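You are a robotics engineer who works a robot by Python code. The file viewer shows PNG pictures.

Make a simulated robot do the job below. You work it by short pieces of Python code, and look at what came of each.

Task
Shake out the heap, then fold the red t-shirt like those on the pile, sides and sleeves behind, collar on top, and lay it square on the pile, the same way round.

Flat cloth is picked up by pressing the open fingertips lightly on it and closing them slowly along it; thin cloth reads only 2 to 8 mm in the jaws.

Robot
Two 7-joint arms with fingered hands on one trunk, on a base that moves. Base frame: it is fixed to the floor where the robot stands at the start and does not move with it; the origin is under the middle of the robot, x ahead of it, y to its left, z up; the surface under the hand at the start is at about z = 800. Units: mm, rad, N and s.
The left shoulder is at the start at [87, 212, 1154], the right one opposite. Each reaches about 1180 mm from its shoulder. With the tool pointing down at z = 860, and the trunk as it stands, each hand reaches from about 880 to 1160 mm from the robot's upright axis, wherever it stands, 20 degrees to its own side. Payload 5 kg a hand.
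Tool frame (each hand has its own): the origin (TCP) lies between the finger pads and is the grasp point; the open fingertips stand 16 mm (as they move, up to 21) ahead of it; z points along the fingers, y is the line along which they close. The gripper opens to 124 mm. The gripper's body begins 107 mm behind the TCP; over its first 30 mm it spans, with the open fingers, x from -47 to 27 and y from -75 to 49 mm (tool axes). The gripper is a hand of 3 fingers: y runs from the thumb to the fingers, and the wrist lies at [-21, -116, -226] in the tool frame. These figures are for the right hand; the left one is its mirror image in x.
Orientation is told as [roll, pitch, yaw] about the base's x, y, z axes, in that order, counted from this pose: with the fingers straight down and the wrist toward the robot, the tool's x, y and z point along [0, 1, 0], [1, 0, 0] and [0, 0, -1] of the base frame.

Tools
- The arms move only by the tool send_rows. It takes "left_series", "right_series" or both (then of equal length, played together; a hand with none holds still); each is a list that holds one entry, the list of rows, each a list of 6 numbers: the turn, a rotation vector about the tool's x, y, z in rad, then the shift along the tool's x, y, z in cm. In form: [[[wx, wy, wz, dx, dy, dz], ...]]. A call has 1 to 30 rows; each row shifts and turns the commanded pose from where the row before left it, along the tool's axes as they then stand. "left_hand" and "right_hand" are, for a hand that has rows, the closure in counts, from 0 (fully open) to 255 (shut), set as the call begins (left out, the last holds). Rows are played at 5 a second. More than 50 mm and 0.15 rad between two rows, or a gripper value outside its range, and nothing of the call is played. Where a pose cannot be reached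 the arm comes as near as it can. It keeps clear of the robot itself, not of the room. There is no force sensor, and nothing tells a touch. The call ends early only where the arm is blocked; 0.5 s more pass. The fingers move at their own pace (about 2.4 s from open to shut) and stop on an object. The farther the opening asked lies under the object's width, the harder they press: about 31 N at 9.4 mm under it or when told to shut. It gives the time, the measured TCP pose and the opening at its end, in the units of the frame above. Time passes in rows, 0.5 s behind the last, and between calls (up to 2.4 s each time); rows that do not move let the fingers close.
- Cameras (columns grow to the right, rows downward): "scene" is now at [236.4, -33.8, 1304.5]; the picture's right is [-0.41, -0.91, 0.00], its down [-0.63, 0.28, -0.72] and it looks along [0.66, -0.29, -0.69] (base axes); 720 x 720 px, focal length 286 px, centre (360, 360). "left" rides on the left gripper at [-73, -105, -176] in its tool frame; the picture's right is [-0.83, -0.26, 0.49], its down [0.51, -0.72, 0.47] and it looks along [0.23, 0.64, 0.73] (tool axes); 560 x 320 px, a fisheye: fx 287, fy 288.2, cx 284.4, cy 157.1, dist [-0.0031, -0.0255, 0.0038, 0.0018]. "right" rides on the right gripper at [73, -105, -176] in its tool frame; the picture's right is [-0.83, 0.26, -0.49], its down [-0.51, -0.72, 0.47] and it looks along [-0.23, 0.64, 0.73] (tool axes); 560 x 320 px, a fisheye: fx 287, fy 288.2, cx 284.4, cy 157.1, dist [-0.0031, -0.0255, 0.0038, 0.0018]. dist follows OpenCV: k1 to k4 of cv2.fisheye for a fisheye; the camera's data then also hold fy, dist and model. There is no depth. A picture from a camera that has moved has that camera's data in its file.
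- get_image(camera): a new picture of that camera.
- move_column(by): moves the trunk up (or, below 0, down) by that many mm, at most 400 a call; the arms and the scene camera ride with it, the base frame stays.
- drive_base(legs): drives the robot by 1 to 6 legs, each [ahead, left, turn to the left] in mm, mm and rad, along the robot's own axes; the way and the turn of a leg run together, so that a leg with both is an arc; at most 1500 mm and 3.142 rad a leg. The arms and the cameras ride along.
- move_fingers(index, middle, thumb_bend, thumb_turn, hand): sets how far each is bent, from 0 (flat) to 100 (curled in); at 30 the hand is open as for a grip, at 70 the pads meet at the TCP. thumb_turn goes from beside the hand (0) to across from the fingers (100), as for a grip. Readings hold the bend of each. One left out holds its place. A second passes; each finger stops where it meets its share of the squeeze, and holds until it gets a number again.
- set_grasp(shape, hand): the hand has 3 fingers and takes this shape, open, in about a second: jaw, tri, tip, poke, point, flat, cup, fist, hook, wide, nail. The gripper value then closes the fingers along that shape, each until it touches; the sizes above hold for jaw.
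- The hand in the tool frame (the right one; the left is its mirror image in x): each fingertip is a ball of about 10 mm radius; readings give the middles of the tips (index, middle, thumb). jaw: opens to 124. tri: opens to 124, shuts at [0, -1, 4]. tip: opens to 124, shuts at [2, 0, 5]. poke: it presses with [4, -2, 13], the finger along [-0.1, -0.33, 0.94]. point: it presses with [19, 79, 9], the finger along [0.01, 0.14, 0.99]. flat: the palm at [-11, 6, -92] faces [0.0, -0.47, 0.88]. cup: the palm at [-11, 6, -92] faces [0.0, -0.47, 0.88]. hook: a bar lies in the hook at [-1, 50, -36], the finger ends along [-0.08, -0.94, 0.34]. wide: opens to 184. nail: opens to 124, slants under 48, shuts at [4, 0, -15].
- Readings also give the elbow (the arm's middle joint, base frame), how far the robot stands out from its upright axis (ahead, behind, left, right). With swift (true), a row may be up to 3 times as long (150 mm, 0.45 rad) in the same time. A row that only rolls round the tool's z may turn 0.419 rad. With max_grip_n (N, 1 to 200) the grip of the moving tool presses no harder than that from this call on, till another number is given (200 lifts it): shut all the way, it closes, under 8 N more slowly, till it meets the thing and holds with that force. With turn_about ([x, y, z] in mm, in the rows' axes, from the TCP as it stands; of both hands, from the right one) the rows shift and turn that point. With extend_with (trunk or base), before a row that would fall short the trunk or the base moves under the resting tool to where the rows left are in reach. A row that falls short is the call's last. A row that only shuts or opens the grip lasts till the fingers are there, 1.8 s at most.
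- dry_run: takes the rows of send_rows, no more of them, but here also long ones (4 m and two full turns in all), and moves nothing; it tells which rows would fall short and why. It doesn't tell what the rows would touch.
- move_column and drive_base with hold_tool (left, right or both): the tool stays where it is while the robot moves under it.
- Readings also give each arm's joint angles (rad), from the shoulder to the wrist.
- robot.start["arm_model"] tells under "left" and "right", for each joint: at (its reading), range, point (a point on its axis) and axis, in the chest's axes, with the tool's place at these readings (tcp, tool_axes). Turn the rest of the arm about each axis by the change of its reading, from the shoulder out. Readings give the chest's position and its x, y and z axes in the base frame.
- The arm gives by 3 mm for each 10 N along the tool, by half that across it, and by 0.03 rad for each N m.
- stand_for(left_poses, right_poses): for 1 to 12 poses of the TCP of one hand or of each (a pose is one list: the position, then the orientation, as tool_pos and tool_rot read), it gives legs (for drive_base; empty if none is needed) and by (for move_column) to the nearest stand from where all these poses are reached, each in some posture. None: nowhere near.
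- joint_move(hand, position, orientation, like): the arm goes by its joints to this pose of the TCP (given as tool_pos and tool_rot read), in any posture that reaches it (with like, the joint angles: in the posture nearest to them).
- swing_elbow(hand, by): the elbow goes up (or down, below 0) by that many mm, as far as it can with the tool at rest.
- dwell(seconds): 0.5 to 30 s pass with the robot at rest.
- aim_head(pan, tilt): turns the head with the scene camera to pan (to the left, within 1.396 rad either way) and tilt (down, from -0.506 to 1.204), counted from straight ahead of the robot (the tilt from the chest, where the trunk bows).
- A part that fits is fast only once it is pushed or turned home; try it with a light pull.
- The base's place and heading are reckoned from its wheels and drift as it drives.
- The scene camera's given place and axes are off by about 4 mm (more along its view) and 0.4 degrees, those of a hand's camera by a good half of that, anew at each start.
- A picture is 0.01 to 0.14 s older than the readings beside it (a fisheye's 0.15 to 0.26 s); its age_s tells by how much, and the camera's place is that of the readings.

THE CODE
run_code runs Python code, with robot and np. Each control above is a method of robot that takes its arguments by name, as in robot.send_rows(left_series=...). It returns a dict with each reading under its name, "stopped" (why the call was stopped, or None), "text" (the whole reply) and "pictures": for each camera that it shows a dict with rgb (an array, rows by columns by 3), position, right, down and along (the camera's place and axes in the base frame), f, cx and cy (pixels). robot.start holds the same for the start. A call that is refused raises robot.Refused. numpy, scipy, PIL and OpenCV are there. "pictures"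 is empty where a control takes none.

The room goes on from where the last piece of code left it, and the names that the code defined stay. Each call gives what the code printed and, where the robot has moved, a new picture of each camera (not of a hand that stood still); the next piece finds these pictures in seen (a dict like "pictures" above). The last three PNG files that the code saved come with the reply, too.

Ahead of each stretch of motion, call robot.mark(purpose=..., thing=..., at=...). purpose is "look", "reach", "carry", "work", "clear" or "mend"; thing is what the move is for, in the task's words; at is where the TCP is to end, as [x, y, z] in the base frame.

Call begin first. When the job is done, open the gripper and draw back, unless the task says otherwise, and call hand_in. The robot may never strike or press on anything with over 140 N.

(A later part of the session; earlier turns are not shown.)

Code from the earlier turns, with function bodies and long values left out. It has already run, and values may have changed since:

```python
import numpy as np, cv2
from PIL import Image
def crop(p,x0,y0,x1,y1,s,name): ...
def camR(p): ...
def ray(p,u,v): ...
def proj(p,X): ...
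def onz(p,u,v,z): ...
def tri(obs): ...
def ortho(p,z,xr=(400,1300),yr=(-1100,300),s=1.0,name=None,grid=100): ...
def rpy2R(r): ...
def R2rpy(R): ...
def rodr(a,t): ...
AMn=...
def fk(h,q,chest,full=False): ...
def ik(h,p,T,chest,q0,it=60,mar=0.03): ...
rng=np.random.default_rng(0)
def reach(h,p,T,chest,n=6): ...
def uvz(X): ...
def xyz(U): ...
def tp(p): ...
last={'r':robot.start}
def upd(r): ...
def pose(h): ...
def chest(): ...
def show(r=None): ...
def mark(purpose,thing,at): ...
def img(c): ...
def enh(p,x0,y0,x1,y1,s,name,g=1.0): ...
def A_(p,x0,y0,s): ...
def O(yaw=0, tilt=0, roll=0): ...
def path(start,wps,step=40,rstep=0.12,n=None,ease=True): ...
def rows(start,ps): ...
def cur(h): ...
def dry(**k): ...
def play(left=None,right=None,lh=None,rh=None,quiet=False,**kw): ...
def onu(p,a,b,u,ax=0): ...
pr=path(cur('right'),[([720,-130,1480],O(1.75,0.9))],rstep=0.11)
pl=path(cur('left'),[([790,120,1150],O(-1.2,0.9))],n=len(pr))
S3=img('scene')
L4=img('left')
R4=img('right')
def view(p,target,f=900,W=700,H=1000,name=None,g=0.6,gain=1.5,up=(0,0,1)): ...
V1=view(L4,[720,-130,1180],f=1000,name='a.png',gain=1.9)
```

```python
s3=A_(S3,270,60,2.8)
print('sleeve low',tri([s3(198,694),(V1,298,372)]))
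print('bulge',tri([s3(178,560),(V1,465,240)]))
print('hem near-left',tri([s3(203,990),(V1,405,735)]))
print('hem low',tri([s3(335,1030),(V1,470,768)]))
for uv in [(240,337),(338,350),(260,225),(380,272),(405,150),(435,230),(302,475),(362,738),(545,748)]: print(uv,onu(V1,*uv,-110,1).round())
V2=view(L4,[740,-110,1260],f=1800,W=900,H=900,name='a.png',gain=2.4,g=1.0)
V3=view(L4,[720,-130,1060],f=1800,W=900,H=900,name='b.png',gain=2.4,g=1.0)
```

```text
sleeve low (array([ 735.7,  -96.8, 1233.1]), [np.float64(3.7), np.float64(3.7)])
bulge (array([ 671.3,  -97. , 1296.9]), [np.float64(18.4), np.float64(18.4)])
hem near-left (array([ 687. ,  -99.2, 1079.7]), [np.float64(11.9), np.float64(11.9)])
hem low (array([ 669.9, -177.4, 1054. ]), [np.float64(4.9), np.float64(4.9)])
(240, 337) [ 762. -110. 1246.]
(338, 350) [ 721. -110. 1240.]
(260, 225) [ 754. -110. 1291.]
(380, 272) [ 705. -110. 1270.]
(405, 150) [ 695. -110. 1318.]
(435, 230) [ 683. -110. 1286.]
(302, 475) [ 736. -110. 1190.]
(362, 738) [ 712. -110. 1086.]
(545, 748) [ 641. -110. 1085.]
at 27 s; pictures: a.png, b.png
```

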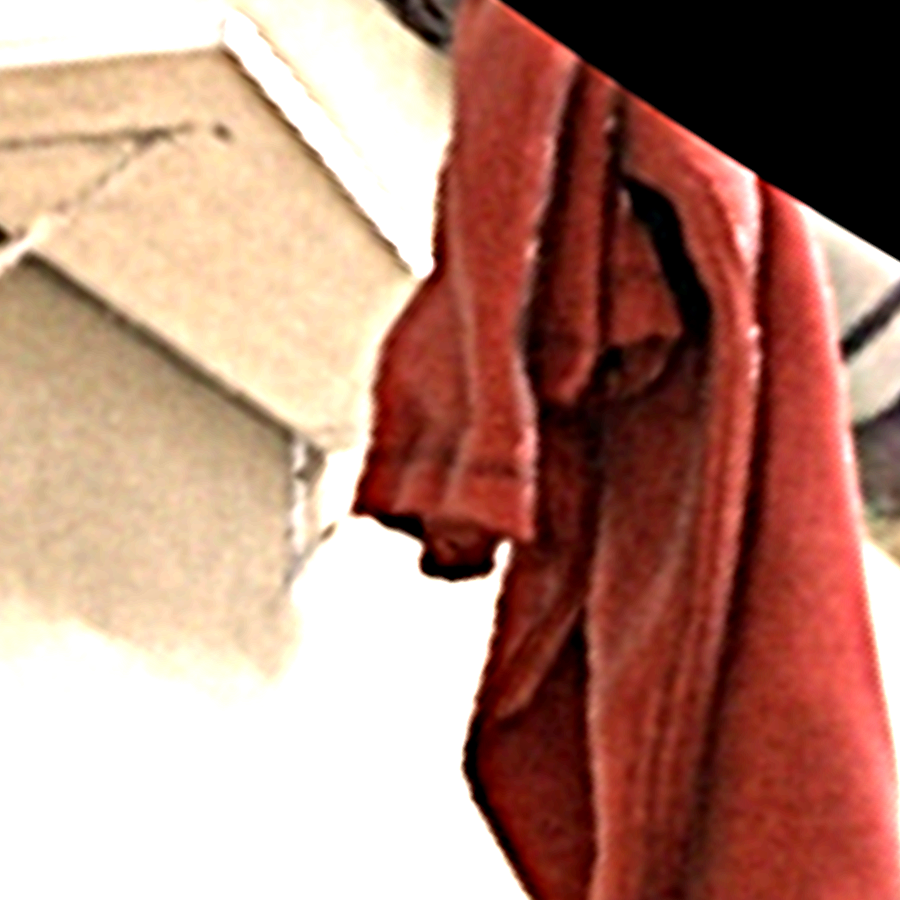

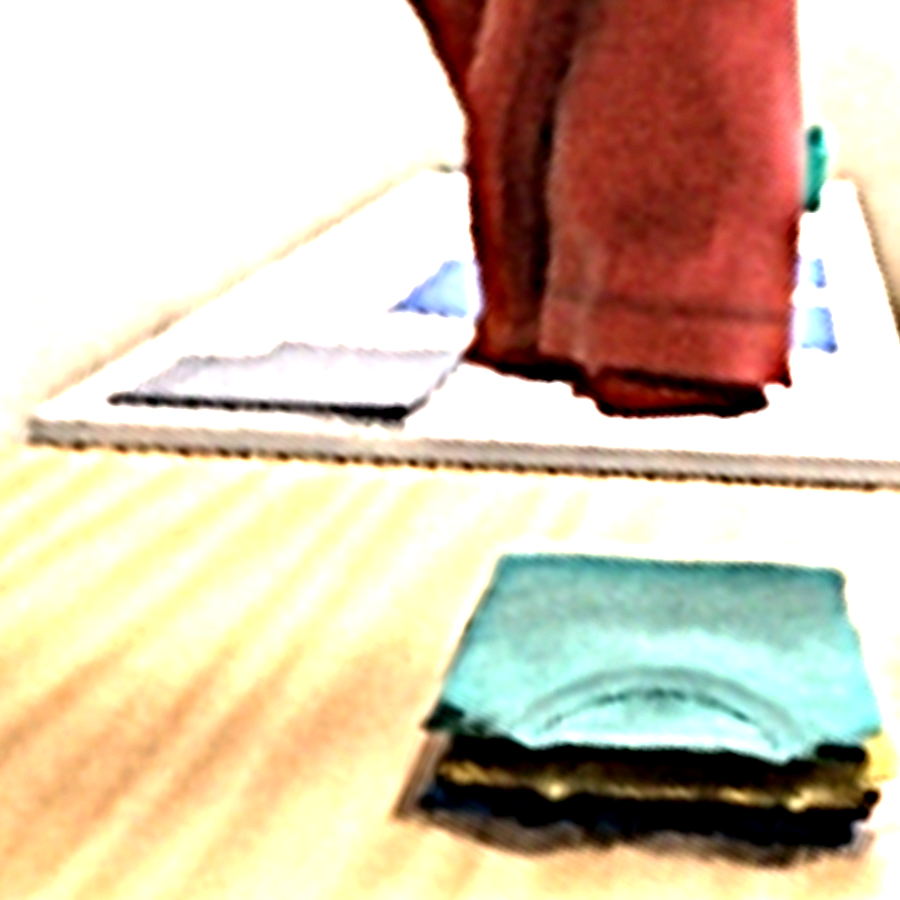

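```python
def Ozy(z,y):
    z=np.array(z,float);z/=np.linalg.norm(z);y=np.array(y,float);y-=z*(y@z);y/=np.linalg.norm(y)
    return np.stack([np.cross(y,z),y,z],1)
TL=Ozy([-0.3,-0.95,0],[1,0,0])
pl=path(cur('left'),[([775,5,1325],TL)],rstep=0.13)
print(len(pl));d=dry(left=pl)
if 'every row' in d['text']:
    mark('reach','red t-shirt sleeve',[775,5,1325])
    play(left=pl,lh=90)
    L5=img('left');S4=img('scene')
    V4=view(L5,[725,-110,1340],f=900,W=800,H=1000,name='a.png',gain=1.7)
```

```text
14
every row is in reach
left fingertips at the last pose, as now bent (base frame): [[814.0, -215.0, 1334.0], [813.0, -216.0, 1309.0], [692.0, -139.0, 1325.0]]
t 32.9 stopped None base [-9.7, -123.0, -0.25] trunk [-346.0, 217.0]
left [ 775.     5.3 1324.5] [-1.571 -0.002 -0.31 ] w 81.4 elbow [ 430.  420. 1025.] q [1.672, 0.81, -0.511, 1.691, 2.107, -0.913, 0.958]
right [ 721.1 -130.2 1480.6] [-0.002 -0.906  1.747] w 0.0 elbow [ 508. -574. 1249.] q [-0.812, 2.562, 2.142, 1.288, 2.717, -1.161, -0.796]
at 33 s; pictures: scene, left, a.png
```

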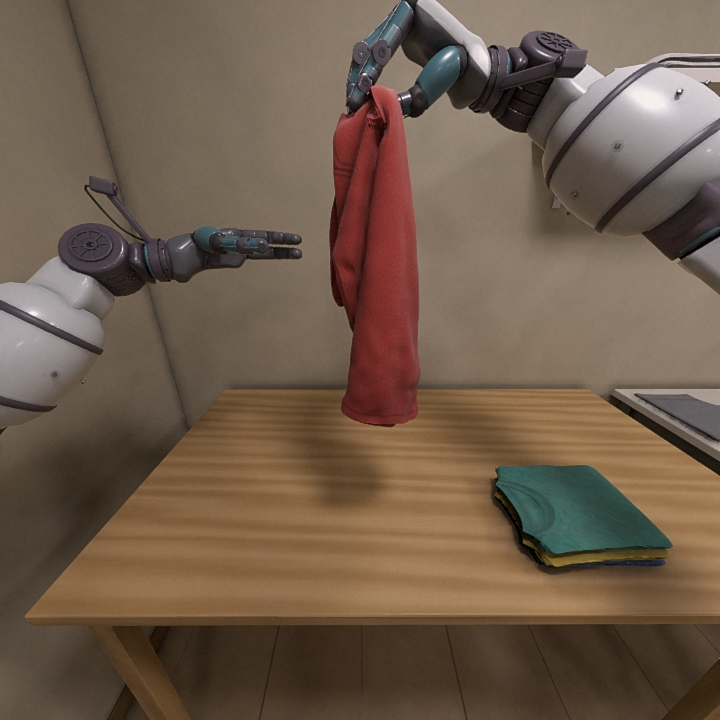

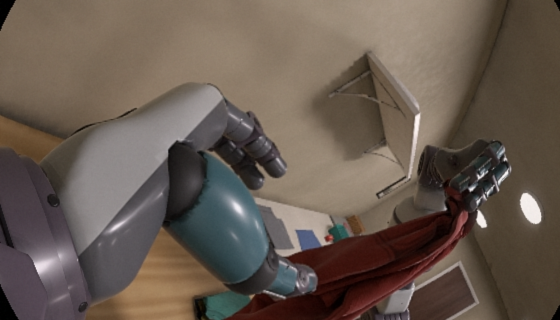

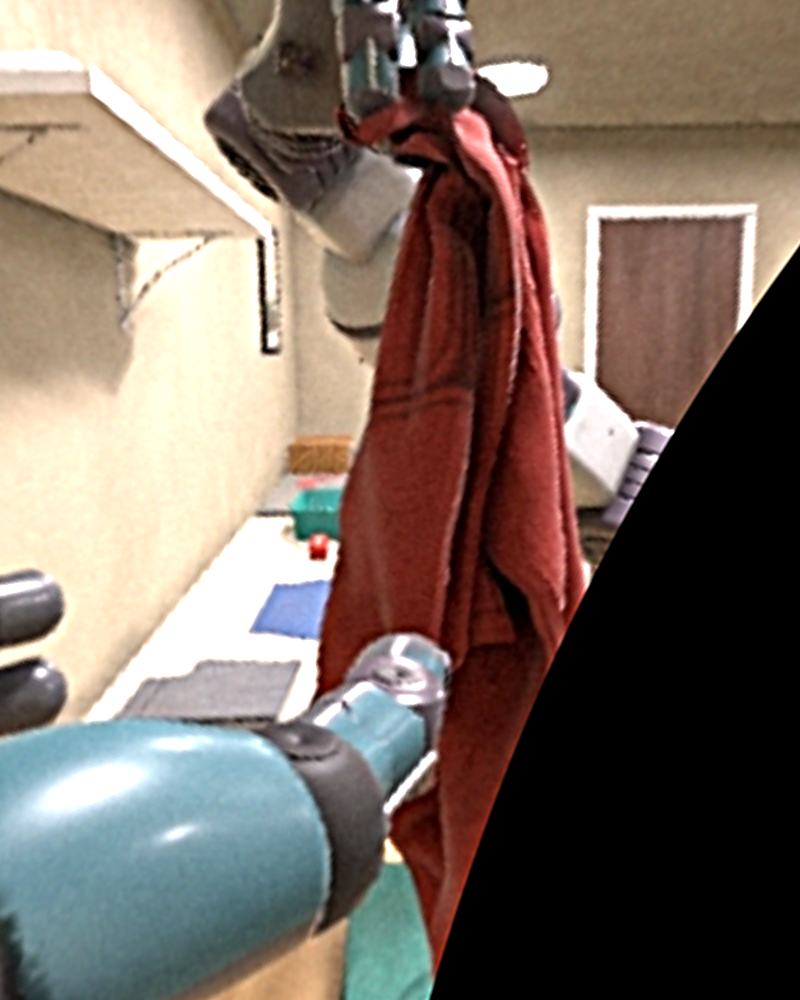

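```python
V5=view(L5,[722,-95,1375],f=1500,W=800,H=1100,name='a.png',gain=2.0,g=0.8)
V6=view(S4,[715,-100,1375],f=2400,W=600,H=1100,name='b.png',gain=1.4,g=0.8)
print(L5['position'],S4['position'])
for uv in [(425,398),(372,400),(472,390),(500,305),(490,645),(440,200)]: print(uv,[onu(V4,*uv,v,1).round() for v in (-85,-100)])
```

```text
[ 729.14519481  203.71064009 1398.2       ] [ 273.05050896 -124.03321957 1335.8       ]
(425, 398) [array([ 717.,  -85., 1378.]), array([ 717., -100., 1377.])]
(372, 400) [array([ 734.,  -85., 1377.]), array([ 735., -100., 1376.])]
(472, 390) [array([ 702.,  -85., 1380.]), array([ 701., -100., 1379.])]
(500, 305) [array([ 694.,  -85., 1407.]), array([ 692., -100., 1407.])]
(490, 645) [array([ 695.,  -85., 1295.]), array([ 693., -100., 1290.])]
(440, 200) [array([ 713.,  -85., 1438.]), array([ 712., -100., 1441.])]
at 33 s; pictures: a.png, b.png
```

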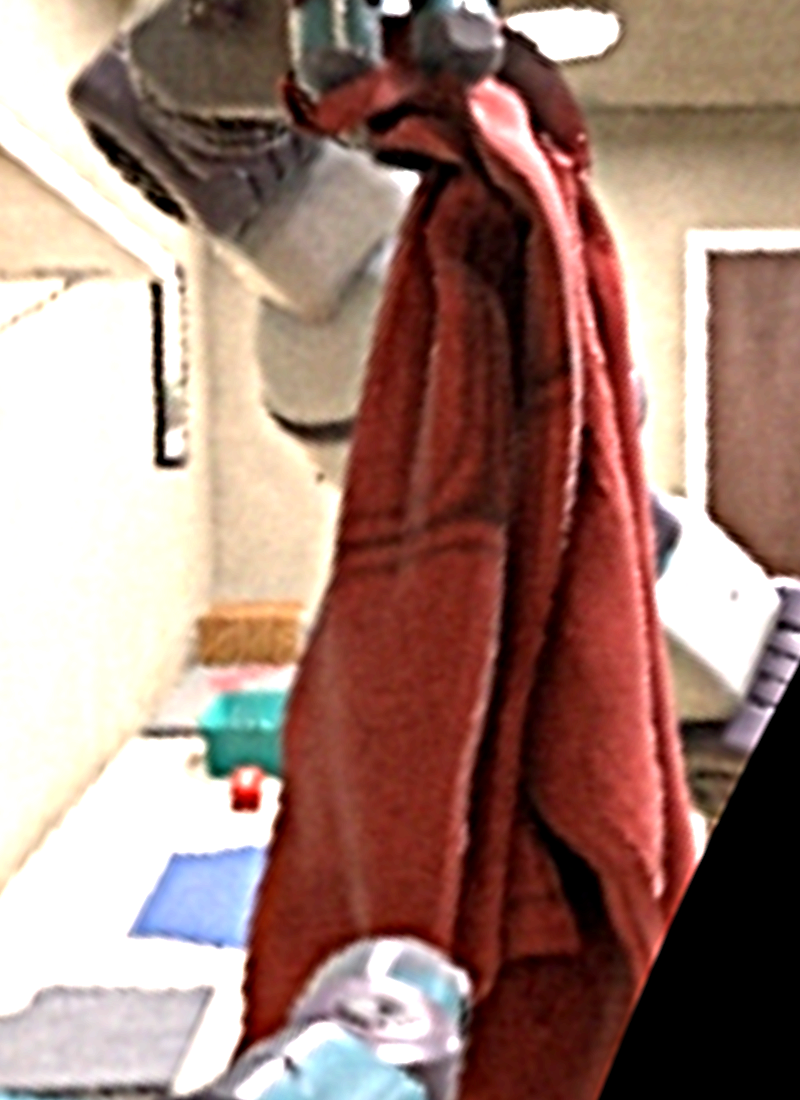

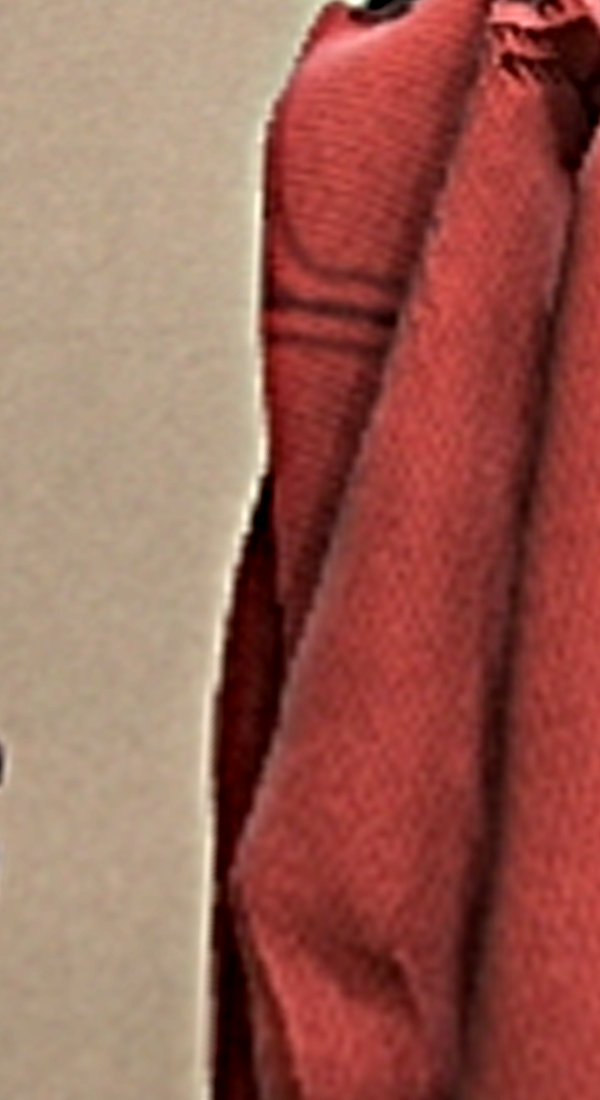

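```python
def redmask(rgb):
    a=rgb.astype(float);return (a[...,0]>1.75*a[...,1])&(a[...,0]>1.6*a[...,2])&(a[...,0]>25)
m=redmask(V6['rgb'])
for row in range(300,1100,80):
    c=np.argmax(m[row]);print(row,c,onu(V6,c,row,722).round())
m=redmask(V5['rgb'])
for row,c2 in [(550,500),(650,497),(750,478),(850,462),(930,450)]:
    c=np.argmax(m[row,200:])+200;print(row,onu(V5,c,row,-105,1).round(),onu(V5,c2,row,-92,1).round())
# check of the cameras against the fingertips
for h in ['left','right']:
    p,R=pose(h);tips=p+np.array(last['r'][h+'_fingertips'])@R.T;print(h,tips.round(),proj(S4,tips).round(1),proj(V5,tips).round())
im=cv2.resize(S4['rgb'][60:300,200:440],None,fx=4,fy=4,interpolation=cv2.INTER_CUBIC)
for h in ['left','right']:
    p,R=pose(h);tips=p+np.array(last['r'][h+'_fingertips'])@R.T
    for q in proj(S4,tips): cv2.circle(im,(int((q[0]-200+.5)*4),int((q[1]-60+.5)*4)),24,(255,255,0),1)
Image.fromarray(im).save('a.png')
```

```text
300 264 [ 722.  -93. 1423.]
380 265 [ 722.  -93. 1408.]
460 270 [ 722.  -94. 1393.]
540 248 [ 722.  -90. 1378.]
620 229 [ 722.  -86. 1362.]
700 218 [ 722.  -84. 1347.]
780 216 [ 722.  -84. 1333.]
860 216 [ 722.  -84. 1318.]
940 213 [ 722.  -83. 1303.]
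1020 215 [ 722.  -84. 1288.]
550 [ 735. -105. 1374.] [ 702.  -92. 1375.]
650 [ 741. -105. 1353.] [ 703.  -92. 1355.]
750 [ 746. -105. 1332.] [ 706.  -92. 1335.]
850 [ 749. -105. 1311.] [ 710.  -92. 1315.]
930 [ 753. -105. 1294.] [ 712.  -92. 1298.]
left [[ 821.  -15. 1333.]
 [ 821.  -15. 1310.]
 [ 725.   17. 1324.]] [[295.4 241.2]
 [296.7 255.2]
 [261.3 247.6]] [[-257.  881.]
 [-252. 1033.]
 [ 394. 1011.]]
right [[ 710. -125. 1481.]
 [ 736. -123. 1478.]
 [ 721. -136. 1468.]] [[357.4 108.8]
 [356.  120.2]
 [365.9 125.8]] [[453.  45.]
 [330.  56.]
 [399. 118.]]
at 33 s; pictures: a.png
```

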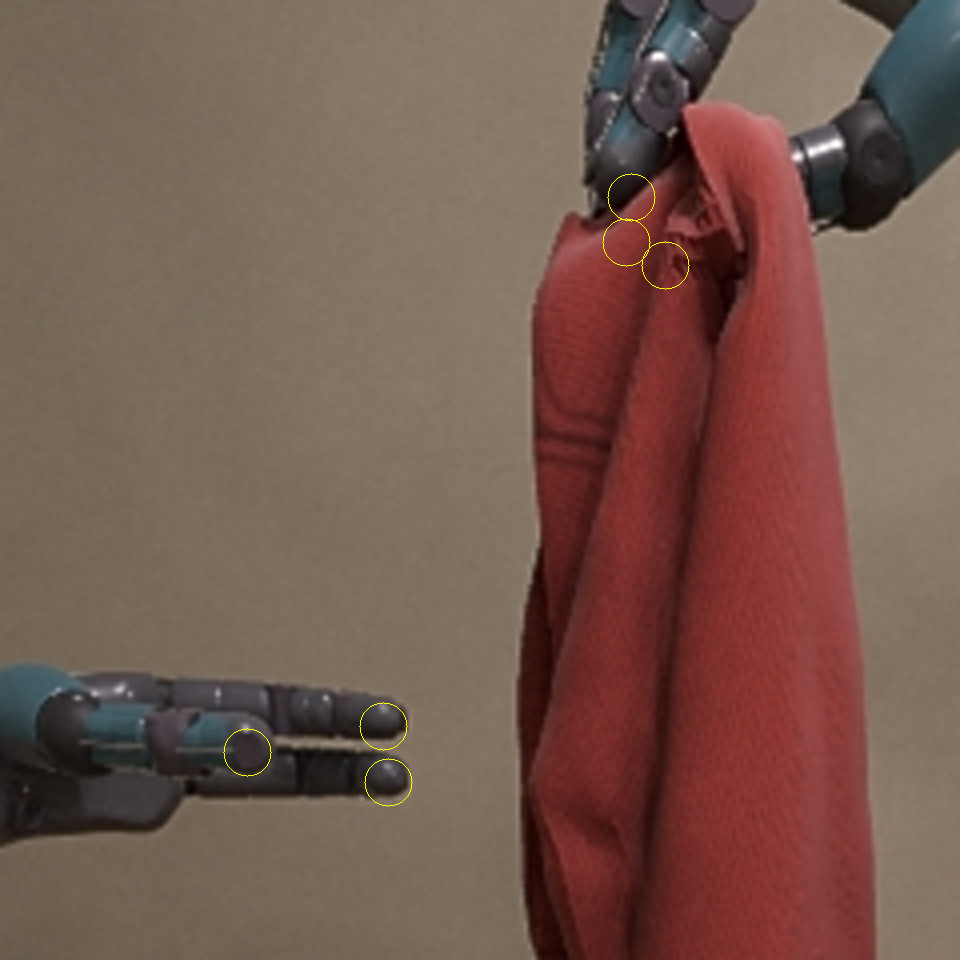

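```python
TL=Ozy([-0.12,-1,0],[1,0,0])
g=[729,-103,1342]
mark('reach','red t-shirt sleeve',g)
play(left=path(cur('left'),[([738,-50,1341],TL),(g,TL)],step=20),lh=160)
L6=img('left');view(L6,[725,-100,1360],f=900,W=700,H=800,name='a.png',gain=1.8);
```

```text
t 35.7 stopped None base [-9.7, -122.9, -0.25] trunk [-346.0, 217.0]
left [ 728.3 -102.8 1341.6] [-1.573 -0.004 -0.12 ] w 46.2 elbow [ 430.  434. 1070.] q [1.803, 0.864, -0.745, 1.997, 1.573, -0.595, 1.587]
right [ 721.1 -129.9 1480.6] [-0.002 -0.906  1.747] w 0.0 elbow [ 508. -575. 1250.] q [-0.815, 2.562, 2.14, 1.29, 2.717, -1.159, -0.798]
at 36 s; pictures: scene, left, a.png
```

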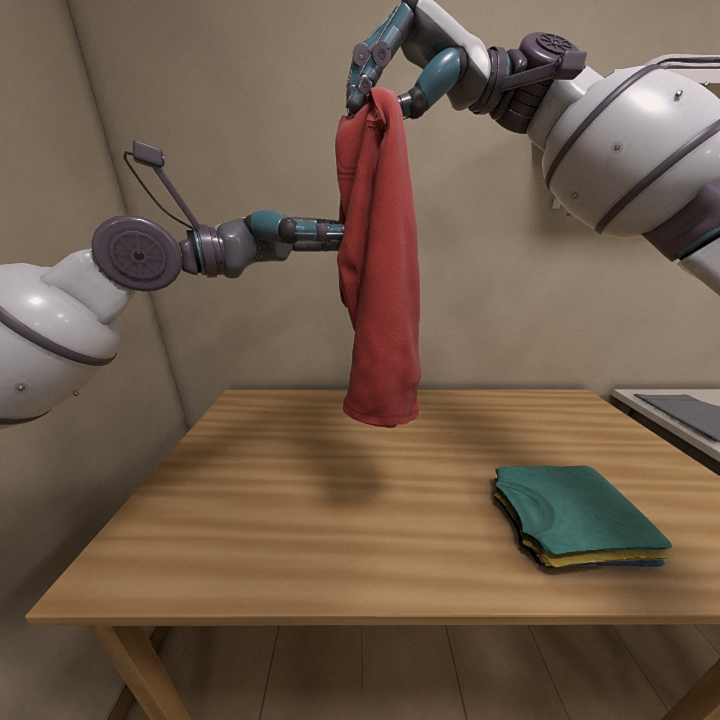

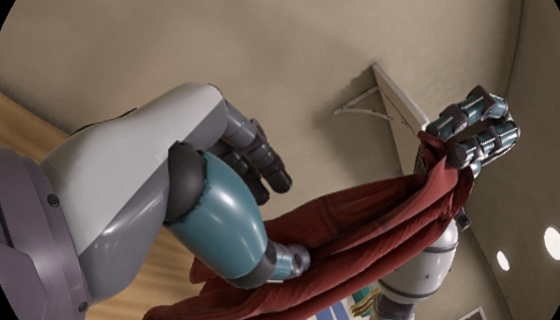

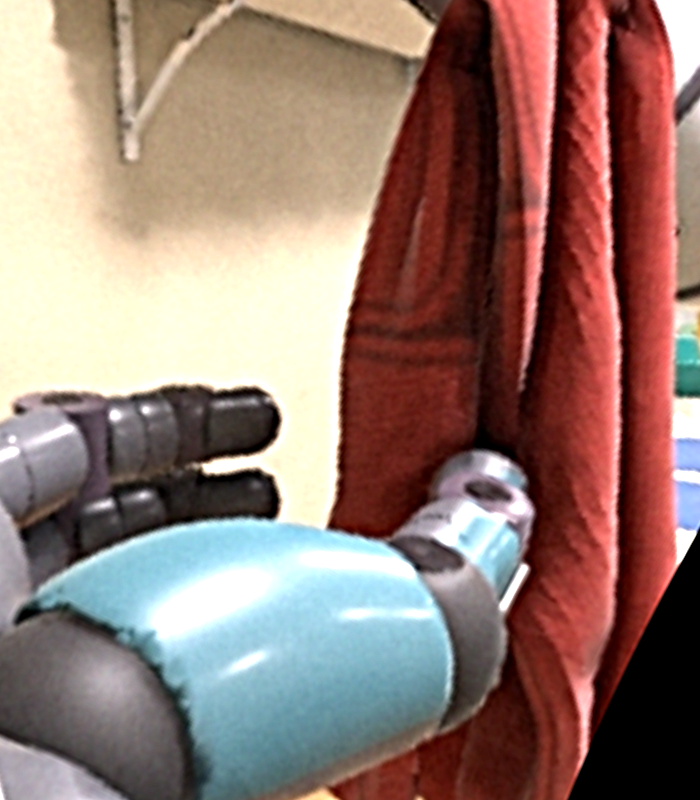

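```python
TL=Ozy([-0.25,-0.97,0],[1,0,0])
g=[726,-111,1342]
mark('reach','red t-shirt sleeve',g)
ps=path(cur('left'),[(g,TL)],n=3)
play(left=ps+[ps[-1]]*6,lh=255)
L6=img('left');view(L6,[725,-100,1360],f=900,W=700,H=800,name='a.png',gain=1.8);
print(last['r']['left_fingertips'])
```

```text
t 38.0 stopped None base [-9.7, -122.9, -0.25] trunk [-346.0, 217.0]
left [ 725.9 -111.3 1341.6] [-1.572 -0.004 -0.251] w 0.0 elbow [ 447.  415. 1057.] q [1.785, 0.805, -0.707, 1.918, 1.813, -0.66, 1.335]
right [ 721.1 -130.  1480.5] [-0.002 -0.906  1.747] w 0.0 elbow [ 508. -574. 1249.] q [-0.812, 2.562, 2.142, 1.288, 2.717, -1.161, -0.796]
[[-8.0, 5.2, 5.5], [14.2, 5.3, 3.7], [0.0, -15.3, 3.1]]
at 38 s; pictures: scene, left, a.png
```

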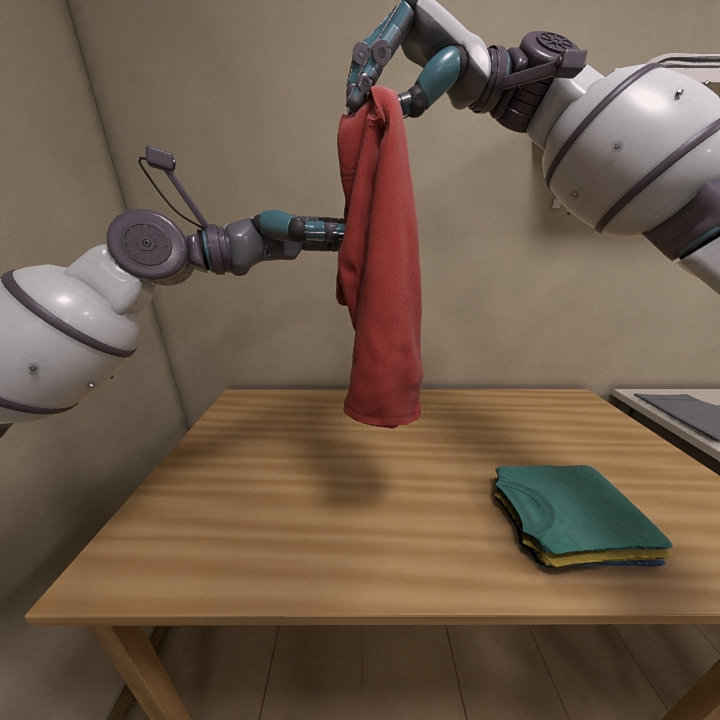

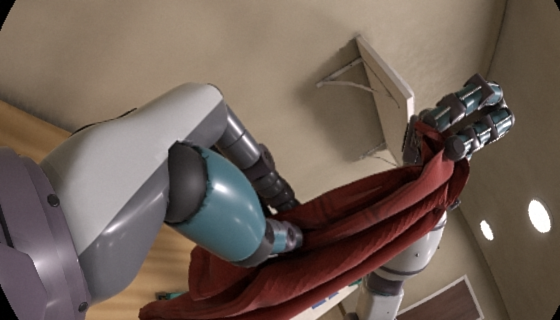

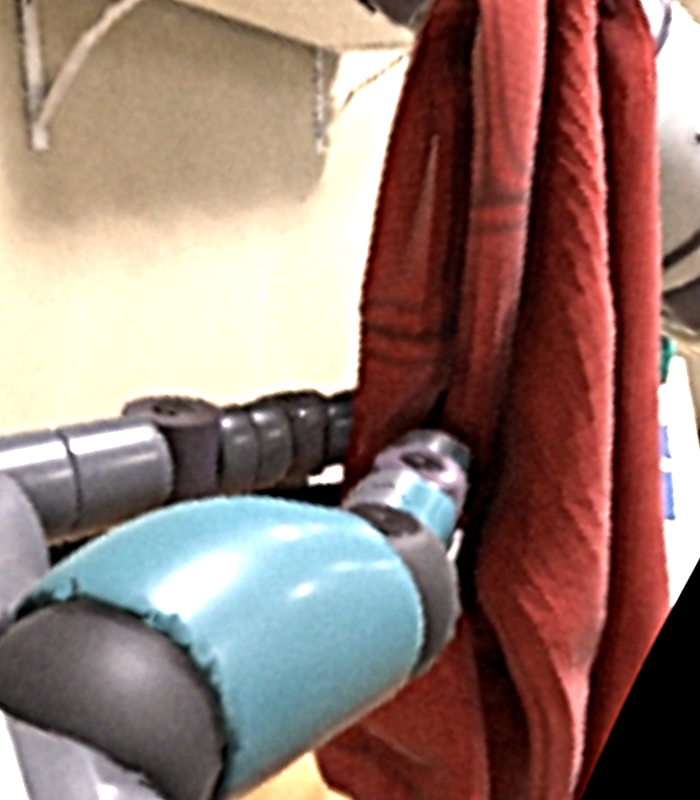

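```python
g=[726,-5,1460]
mark('work','red t-shirt',g)
play(left=path(cur('left'),[([730,-45,1385],TL),(g,TL)],step=25))
S5=img('scene');enh(S5,200,60,460,440,2.8,'a.png',0.8)
```

```text
t 40.0 stopped None base [-9.8, -122.9, -0.25] trunk [-346.0, 217.0]
left [ 725.6   -5.1 1460.1] [-1.569 -0.003 -0.251] w 0.0 elbow [ 441.  432. 1110.] q [1.918, 0.848, -0.571, 1.742, 2.012, -0.895, 1.258]
right [ 720.7 -129.5 1480.8] [-0.002 -0.908  1.747] w 0.0 elbow [ 508. -575. 1250.] q [-0.815, 2.562, 2.142, 1.292, 2.717, -1.157, -0.798]
at 40 s; pictures: scene, left, a.png
```

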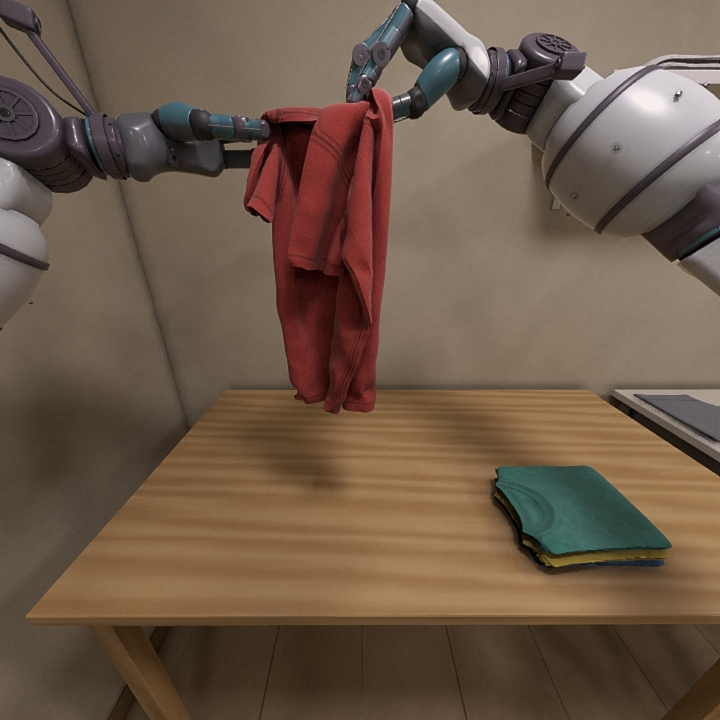

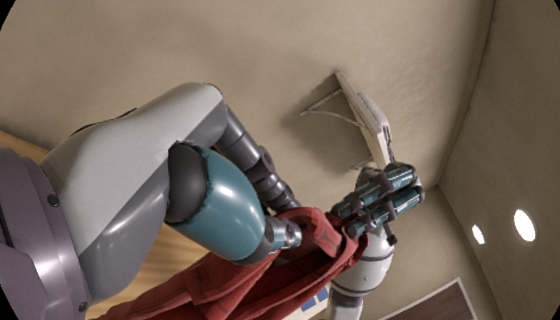

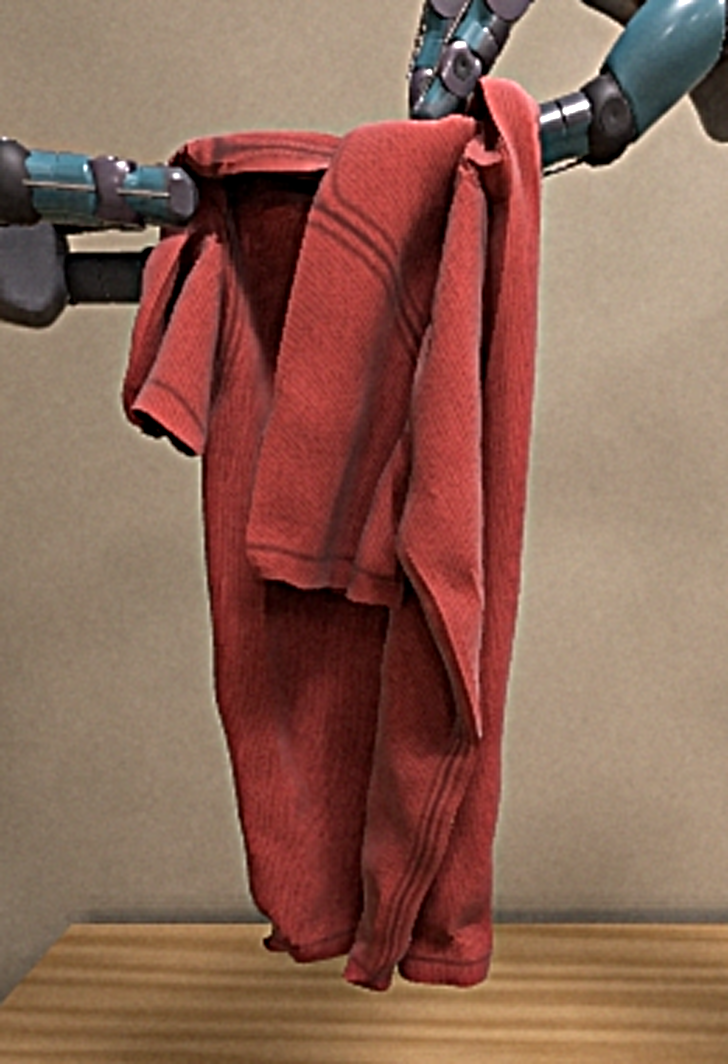

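```python
TR=Ozy([0.15,1,0],[1,0,0])
p0=cur('right')
a=path(p0,[([720,-122,1440],O(1.7,0.75))],n=5)
b=path(a[-1],[([715,-230,1430],O(1.6,0.8)),([705,-250,1220],TR)],step=35,rstep=0.13)
print(len(a+b));d=dry(right=a+b)
if 'every row' in d['text']:
    mark('reach','red t-shirt other shoulder',[705,-250,1220])
    play(right=a+b,rh=100)
```

```text
25
every row is in reach
right fingertips at the last pose, as now bent (base frame): [[635.0, -403.0, 1231.0], [631.0, -404.0, 1205.0], [618.0, -398.0, 1222.0]]
t 48.5 stopped None base [-9.7, -122.9, -0.25] trunk [-346.0, 217.0]
left [ 725.8   -5.4 1459.7] [-1.571 -0.003 -0.251] w 0.0 elbow [ 440.  433. 1111.] q [1.925, 0.852, -0.579, 1.742, 2.019, -0.89, 1.258]
right [ 705.  -250.2 1221.6] [ 1.569 -0.007 -0.145] w 75.5 elbow [ 257. -780. 1241.] q [-0.38, 1.894, 0.986, 2.225, 2.571, 0.164, 0.723]
at 49 s; pictures: scene, right
```

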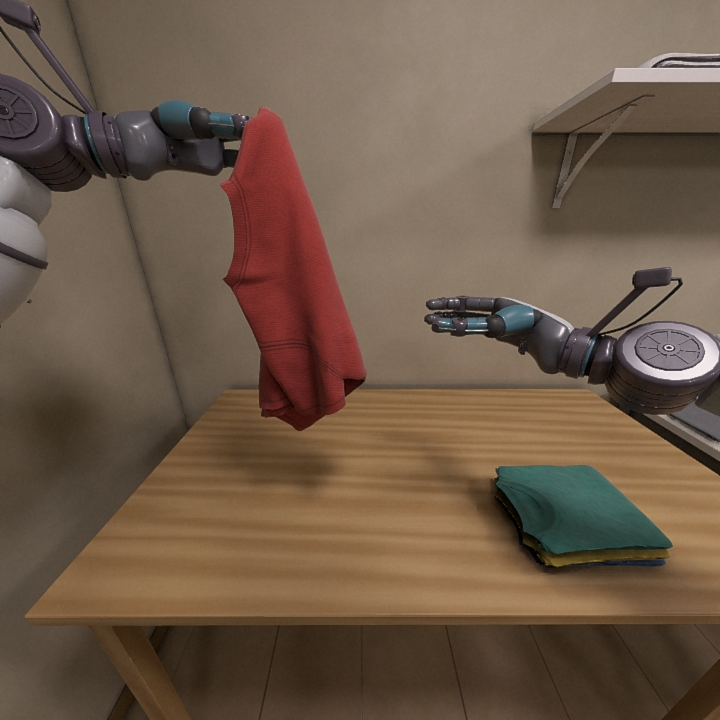

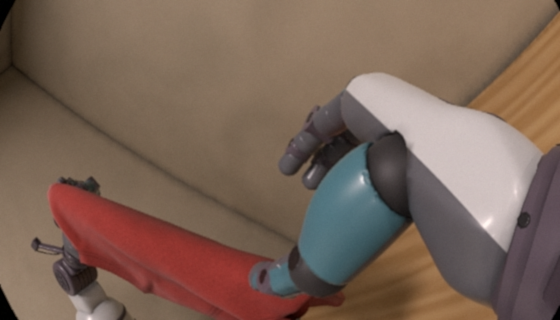

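```python
S6=img('scene');R6=img('right');L7=img('left')
enh(S6,190,90,400,450,3,'a.png',0.8)
V7=view(R6,[720,-20,1250],f=1000,W=700,H=1100,name='b.png',gain=1.4)
V8=view(L7,[720,-20,1350],f=500,W=700,H=900,name='c.png',gain=1.8)
for uv in [(262,108),(222,184),(224,280),(260,346),(262,414),(299,430),(366,378)]: print(uv,onu(S6,*uv,700).round())
```

```text
(262, 108) [ 700.  -12. 1478.]
(222, 184) [ 700.   49. 1401.]
(224, 280) [ 700.   69. 1281.]
(260, 346) [ 700.   31. 1180.]
(262, 414) [ 700.   44. 1053.]
(299, 430) [ 700.  -18. 1019.]
(366, 378) [ 700. -138. 1123.]
at 50 s; pictures: a.png, b.png, c.png
```

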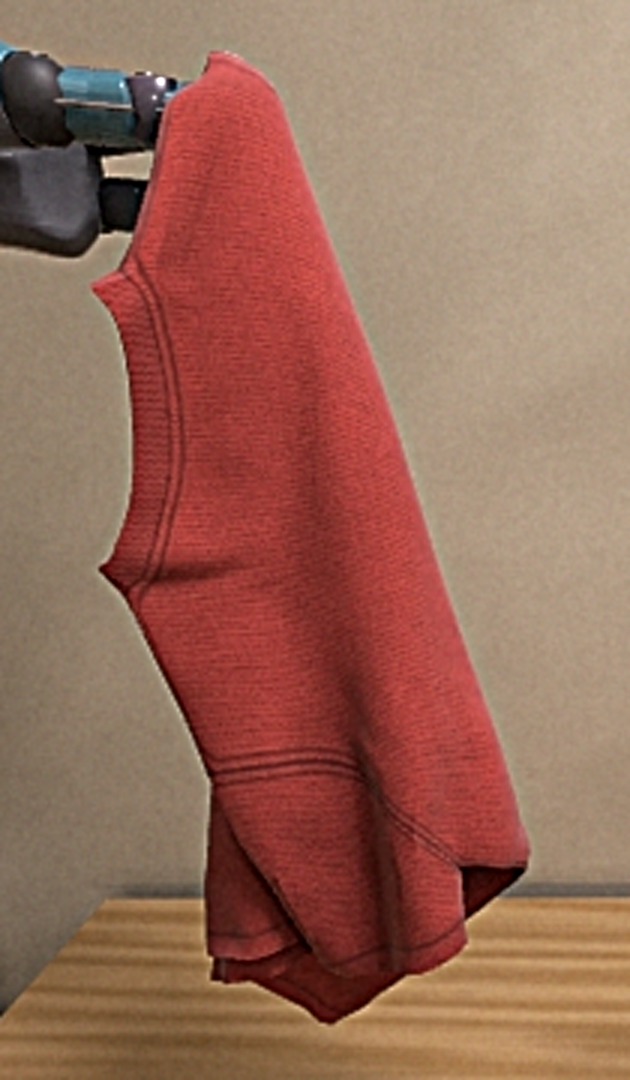

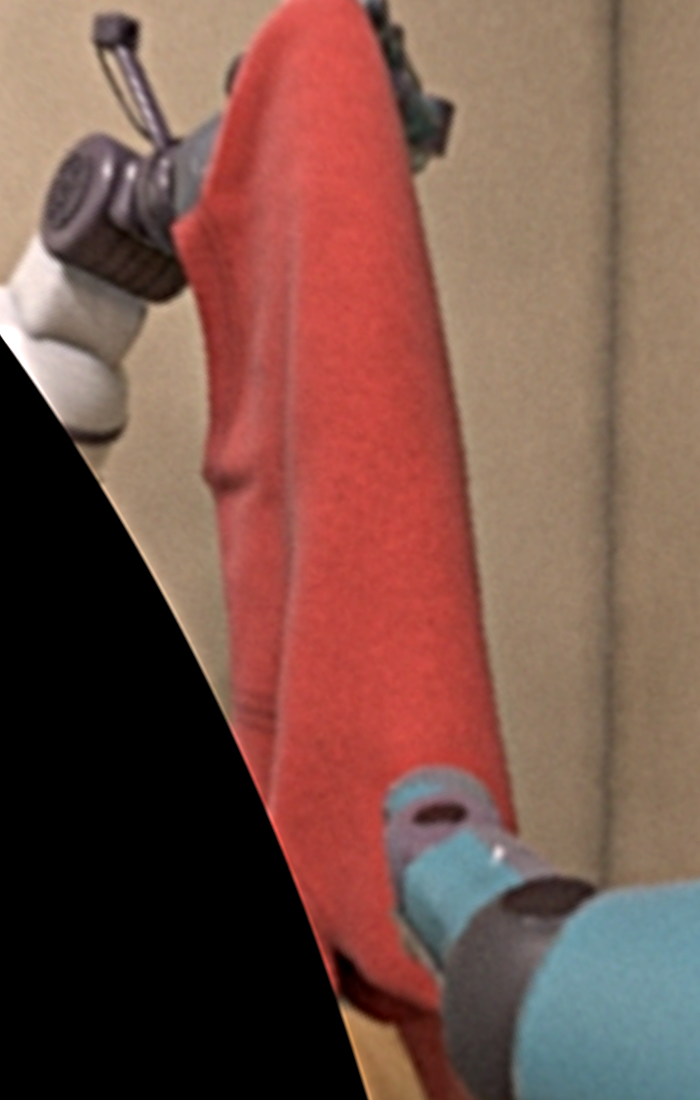

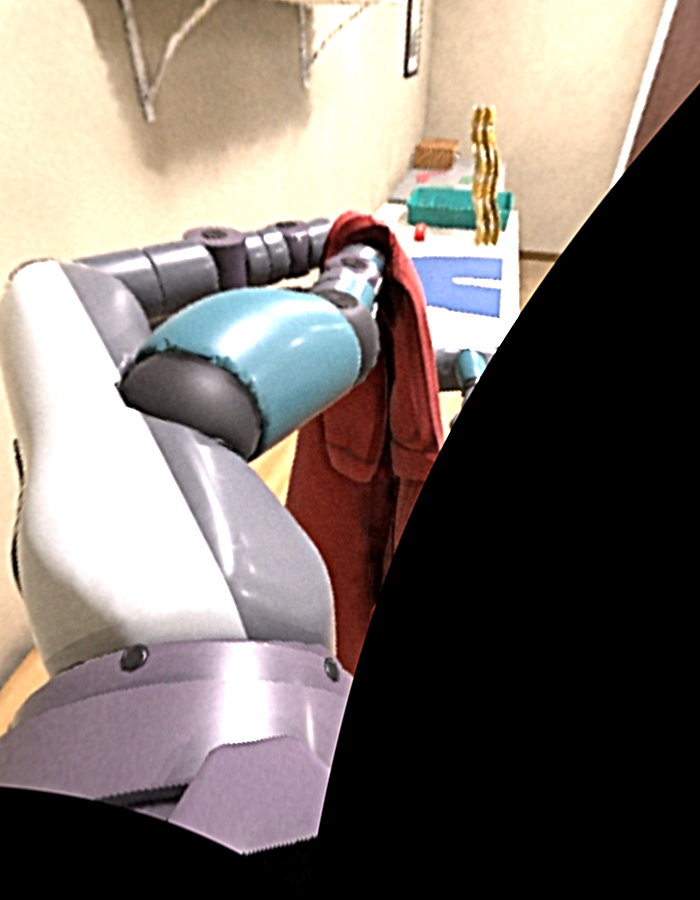

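```python
s6=A_(S6,190,90,3)
print('collar A',tri([s6(93,287),(V7,173,228)]))
print('collar B',tri([s6(100,570),(V7,204,472)]))
print('shoulder B',tri([s6(212,775),(V7,233,708)]))
print('seam',tri([s6(365,775),(V7,276,718)]))
print('armpit',tri([s6(462,868),(V7,335,950)]))
TL2=Ozy([1,-0.05,0],[0,1,0])
pl=path(cur('left'),[([800,-20,1470],TL2)],rstep=0.11)
TR2=Ozy([0.8,0.6,0],[0.6,-0.8,0])
pr=path(cur('right'),[([680,-130,1180],TR2)],n=len(pl))
d=dry(left=pl,right=pr)
```

```text
collar A (array([ 658.3,   34.4, 1390.3]), [np.float64(2.9), np.float64(2.9)])
collar B (array([ 675.9,   59.1, 1283. ]), [np.float64(1.9), np.float64(1.9)])
shoulder B (array([ 680.5,   23.1, 1179.5]), [np.float64(4.1), np.float64(4.1)])
seam (array([ 676.8,  -54. , 1188.1]), [np.float64(3.0), np.float64(3.0)])
armpit (array([ 684.9, -102.4, 1125.1]), [np.float64(3.2), np.float64(3.2)])
right hand would fall short: row 10, 11, 12, 13, 14, 15, 16, 17, 18, 19 (row 10: joint 2, 5 at its end (1 is at the shoulder); short by 4.0 mm and 0.017 rad; another posture of the arm reaches the last pose; with extend_with the robot looks for a place from which the rows are in reach)
left fingertips at the last pose, as now bent (base frame): [[781.0, -201.0, 1478.0], [778.0, -205.0, 1452.0], [774.0, -219.0, 1470.0]]
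right fingertips at the last pose, as now bent (base frame): [[655.0, -326.0, 1190.0], [655.0, -325.0, 1165.0], [615.0, -238.0, 1181.0]]
at 50 s; pictures: scene
```

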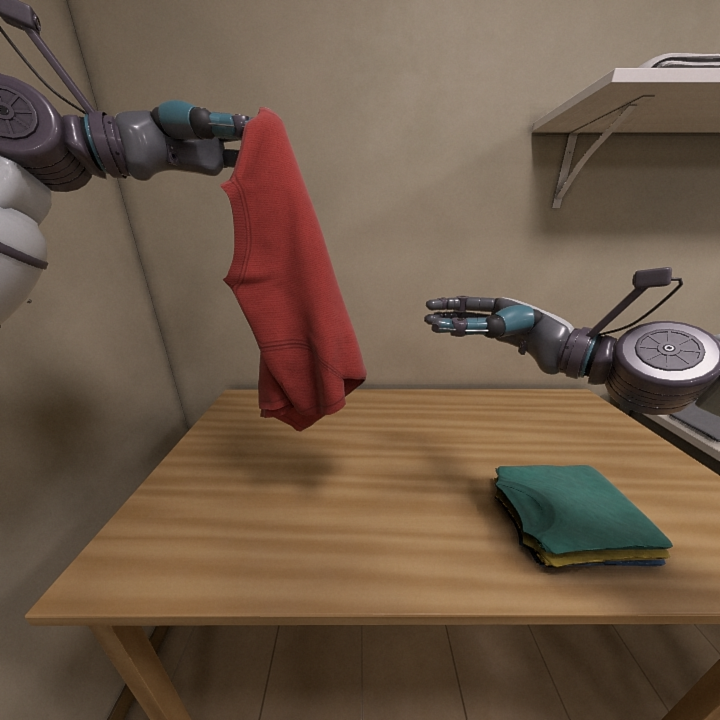

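```python
def dryq(**k):
    a={h+'_series':[rows(cur(h),ps)] for h,ps in k.items()}
    r=robot.dry_run(**a);return r['text'].split('\n')[0][:220]
for Lp in [(860,-20,1470),(900,-60,1470),(900,0,1470),(860,40,1470)]:
  for ang in [0.65,0.9]:
    T=Ozy([np.cos(ang),np.sin(ang),0],[np.sin(ang),-np.cos(ang),0])
    g=np.array(Lp)+[0,-48,-305]
    pr=path(cur('right'),[(g-T[:,2]*90,T),(g,T)])
    print(Lp,ang,dryq(right=pr))
  print('  L',dryq(left=path(cur('left'),[(Lp,Ozy([1,0.15,0],[0,1,0]))])))
ch=chest()
T=Ozy([0.8,0.6,0],[0.6,-0.8,0])
for i in range(12):
    m=AMn['right'];q0=m['rg'][:,0]+rng.random(7)*(m['rg'][:,1]-m['rg'][:,0])
    q,e,pts=ik('right',np.array([860,-70,1165.]),T,ch,q0)
    if e<3e-3: print(q.round(2),pts[3].round())
```

```text
(860, -20, 1470) 0.65 right hand would fall short: row 5, 6, 7, 8, 9, 10 (row 5: joint 2, 5 at its end (1 is at the shoulder); short by 25.0 mm and 0.105 rad; another posture of the arm reaches the last pose; with extend_with the robot looks 
(860, -20, 1470) 0.9 right hand would fall short: row 5, 6, 7, 8 (row 5: joint 2, 5 at its end (1 is at the shoulder); short by 34.0 mm and 0.122 rad; another posture of the arm reaches the last pose; with extend_with the robot looks for a p
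  L every row is in reach
(900, -60, 1470) 0.65 right hand would fall short: row 5, 6, 7, 8, 9, 10 (row 5: joint 2, 5 at its end (1 is at the shoulder); short by 15.0 mm and 0.07 rad; another posture of the arm reaches the last pose; with extend_with the robot looks f
(900, -60, 1470) 0.9 right hand would fall short: row 5, 6, 7, 8 (row 5: joint 2, 5 at its end (1 is at the shoulder); short by 19.0 mm and 0.07 rad; another posture of the arm reaches the last pose; with extend_with the robot looks for a pl
  L every row is in reach
(900, 0, 1470) 0.65 right hand would fall short: row 5, 6, 7, 8, 9, 10 (row 5: joint 2, 5 at its end (1 is at the shoulder); short by 33.0 mm and 0.122 rad; another posture of the arm reaches the last pose; with extend_with the robot looks 
(900, 0, 1470) 0.9 right hand would fall short: row 5, 6, 7, 8 (row 5: joint 2, 5 at its end (1 is at the shoulder); short by 13.0 mm and 0.052 rad; another posture of the arm reaches the last pose; with extend_with the robot looks for a p
  L every row is in reach
(860, 40, 1470) 0.65 right hand would fall short: row 4, 5, 6, 7, 8, 9, 10 (row 4: joint 2, 5 at its end (1 is at the shoulder); short by 11.0 mm and 0.052 rad; another posture of the arm reaches the last pose; with extend_with the robot loo
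(860, 40, 1470) 0.9 right hand would fall short: row 5, 6, 7, 8, 9 (row 5: joint 2, 5 at its end (1 is at the shoulder); short by 30.0 mm and 0.087 rad; another posture of the arm reaches the last pose; with extend_with the robot looks for 
  L every row is in reach
[ 1.09 -0.36 -0.27  2.02 -0.48 -1.03  1.65] [ 356. -158.  784.]
[ 2.83  0.24 -2.38  2.02 -2.83  1.36  0.77] [ 484. -426. 1430.]
[ 2.46  0.47 -1.95  2.02  0.13 -1.46 -2.82] [ 525. -526. 1278.]
[ 1.47  0.28 -0.81  2.02  2.83  1.36 -0.7 ] [ 482. -444.  879.]
[ 2.82  0.24 -2.38  2.02 -2.83  1.36  0.76] [ 485. -428. 1429.]
[ 1.09 -0.36 -0.28  2.02 -0.48 -1.03  1.66] [ 357. -161.  783.]
[ 1.44  0.26 -0.78  2.02  2.81  1.35 -0.73] [ 478. -434.  869.]
[ 1.09 -0.35 -0.28  2.02 -0.48 -1.04  1.66] [ 357. -162.  783.]
at 50 s; pictures: scene
```

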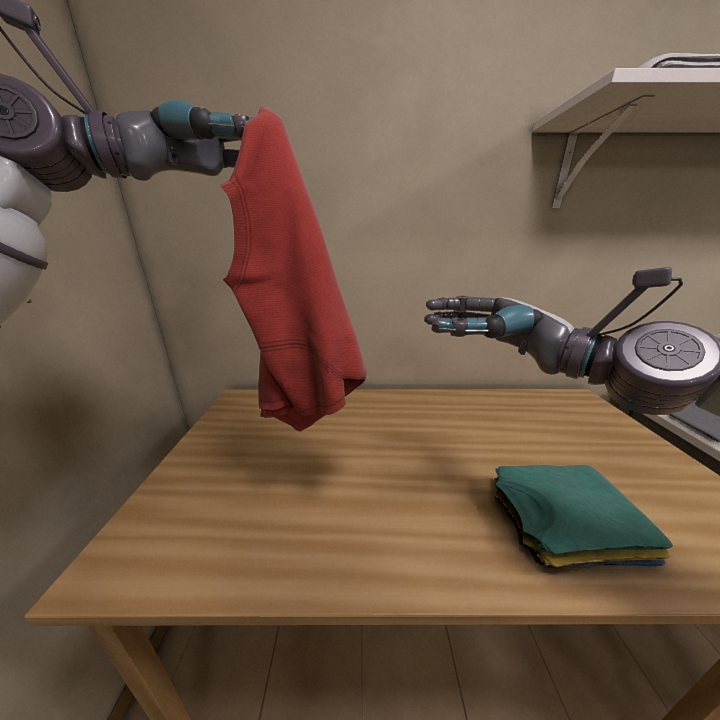

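```python
def Oside(az,dn,hand='right'):
    z=np.array([np.cos(az)*np.cos(dn),np.sin(az)*np.cos(dn),-np.sin(dn)])
    y=np.array([np.sin(az),-np.cos(az),0])*(1 if hand=='right' else -1)
    return Ozy(z,y)
for Lp in [(860,-60,1470),(880,-120,1470)]:
  for az in [0.65,0.9]:
   for dn in [0.3,0.5,0.7]:
    T=Oside(az,dn)
    g=np.array(Lp)+[0,-48,-305]
    pr=path(cur('right'),[([705,-260,1200],Oside(1.35,dn)),(g-T[:,2]*90,T),(g,T)])
    print(Lp,az,dn,dryq(right=pr)[:150])
  for a in [0.15,0.4]: print('  L',a,dryq(left=path(cur('left'),[(Lp,Oside(a,0,'left'))])))
```

```text
(860, -60, 1470) 0.65 0.3 right hand would fall short: row 7, 8, 9, 10, 11, 12, 13 (row 7: joint 2, 5 at its end (1 is at the shoulder); short by 26.0 mm and 0.122 rad; another
(860, -60, 1470) 0.65 0.5 right hand would fall short: row 8, 9, 10, 11, 12, 13, 14, 15 (row 8: joint 2, 5 at its end (1 is at the shoulder); short by 22.0 mm and 0.122 rad; an
(860, -60, 1470) 0.65 0.7 right hand would fall short: row 9, 10, 11, 12, 13, 14, 15, 16, 17 (row 9: joint 2, 5 at its end (1 is at the shoulder); short by 15.0 mm and 0.105 ra
(860, -60, 1470) 0.9 0.3 right hand would fall short: row 6, 7, 8, 9, 10 (row 6: joint 2, 5 at its end (1 is at the shoulder); short by 29.0 mm and 0.087 rad; another posture 
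(860, -60, 1470) 0.9 0.5 right hand would fall short: row 7, 8, 9, 10, 11, 12 (row 7: joint 2, 5 at its end (1 is at the shoulder); short by 21.0 mm and 0.07 rad; another post
(860, -60, 1470) 0.9 0.7 right hand would fall short: row 8, 9, 10, 11, 12, 13, 14 (row 8: joint 2 at its end (1 is at the shoulder); short by 18.0 mm and 0.105 rad; another p
  L 0.15 every row is in reach
  L 0.4 every row is in reach
(880, -120, 1470) 0.65 0.3 right hand would fall short: row 7, 8, 9, 10, 11, 12, 13 (row 7: joint 2, 5 at its end (1 is at the shoulder); short by 16.0 mm and 0.087 rad; another
(880, -120, 1470) 0.65 0.5 right hand would fall short: row 8, 9, 10, 11, 12, 13, 14, 15 (row 8: joint 2, 5 at its end (1 is at the shoulder); short by 16.0 mm and 0.105 rad; an
(880, -120, 1470) 0.65 0.7 right hand would fall short: row 9, 10, 11, 12, 13, 14, 15, 16, 17 (row 9: joint 2, 5 at its end (1 is at the shoulder); short by 12.0 mm and 0.105 ra
(880, -120, 1470) 0.9 0.3 right hand would fall short: row 6, 7, 8, 9, 10 (row 6: joint 2, 5 at its end (1 is at the shoulder); short by 10.0 mm and 0.035 rad; another posture 
(880, -120, 1470) 0.9 0.5 right hand would fall short: row 7, 8, 9, 10, 11, 12 (row 7: joint 2, 5 at its end (1 is at the shoulder); short by 10.0 mm and 0.052 rad; another pos
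(880, -120, 1470) 0.9 0.7 right hand would fall short: row 8, 9, 10, 11, 12, 13, 14 (row 8: joint 2 at its end (1 is at the shoulder); short by 17.0 mm and 0.105 rad; another p
  L 0.15 every row is in reach
  L 0.4 every row is in reach
at 50 s; pictures: scene
```

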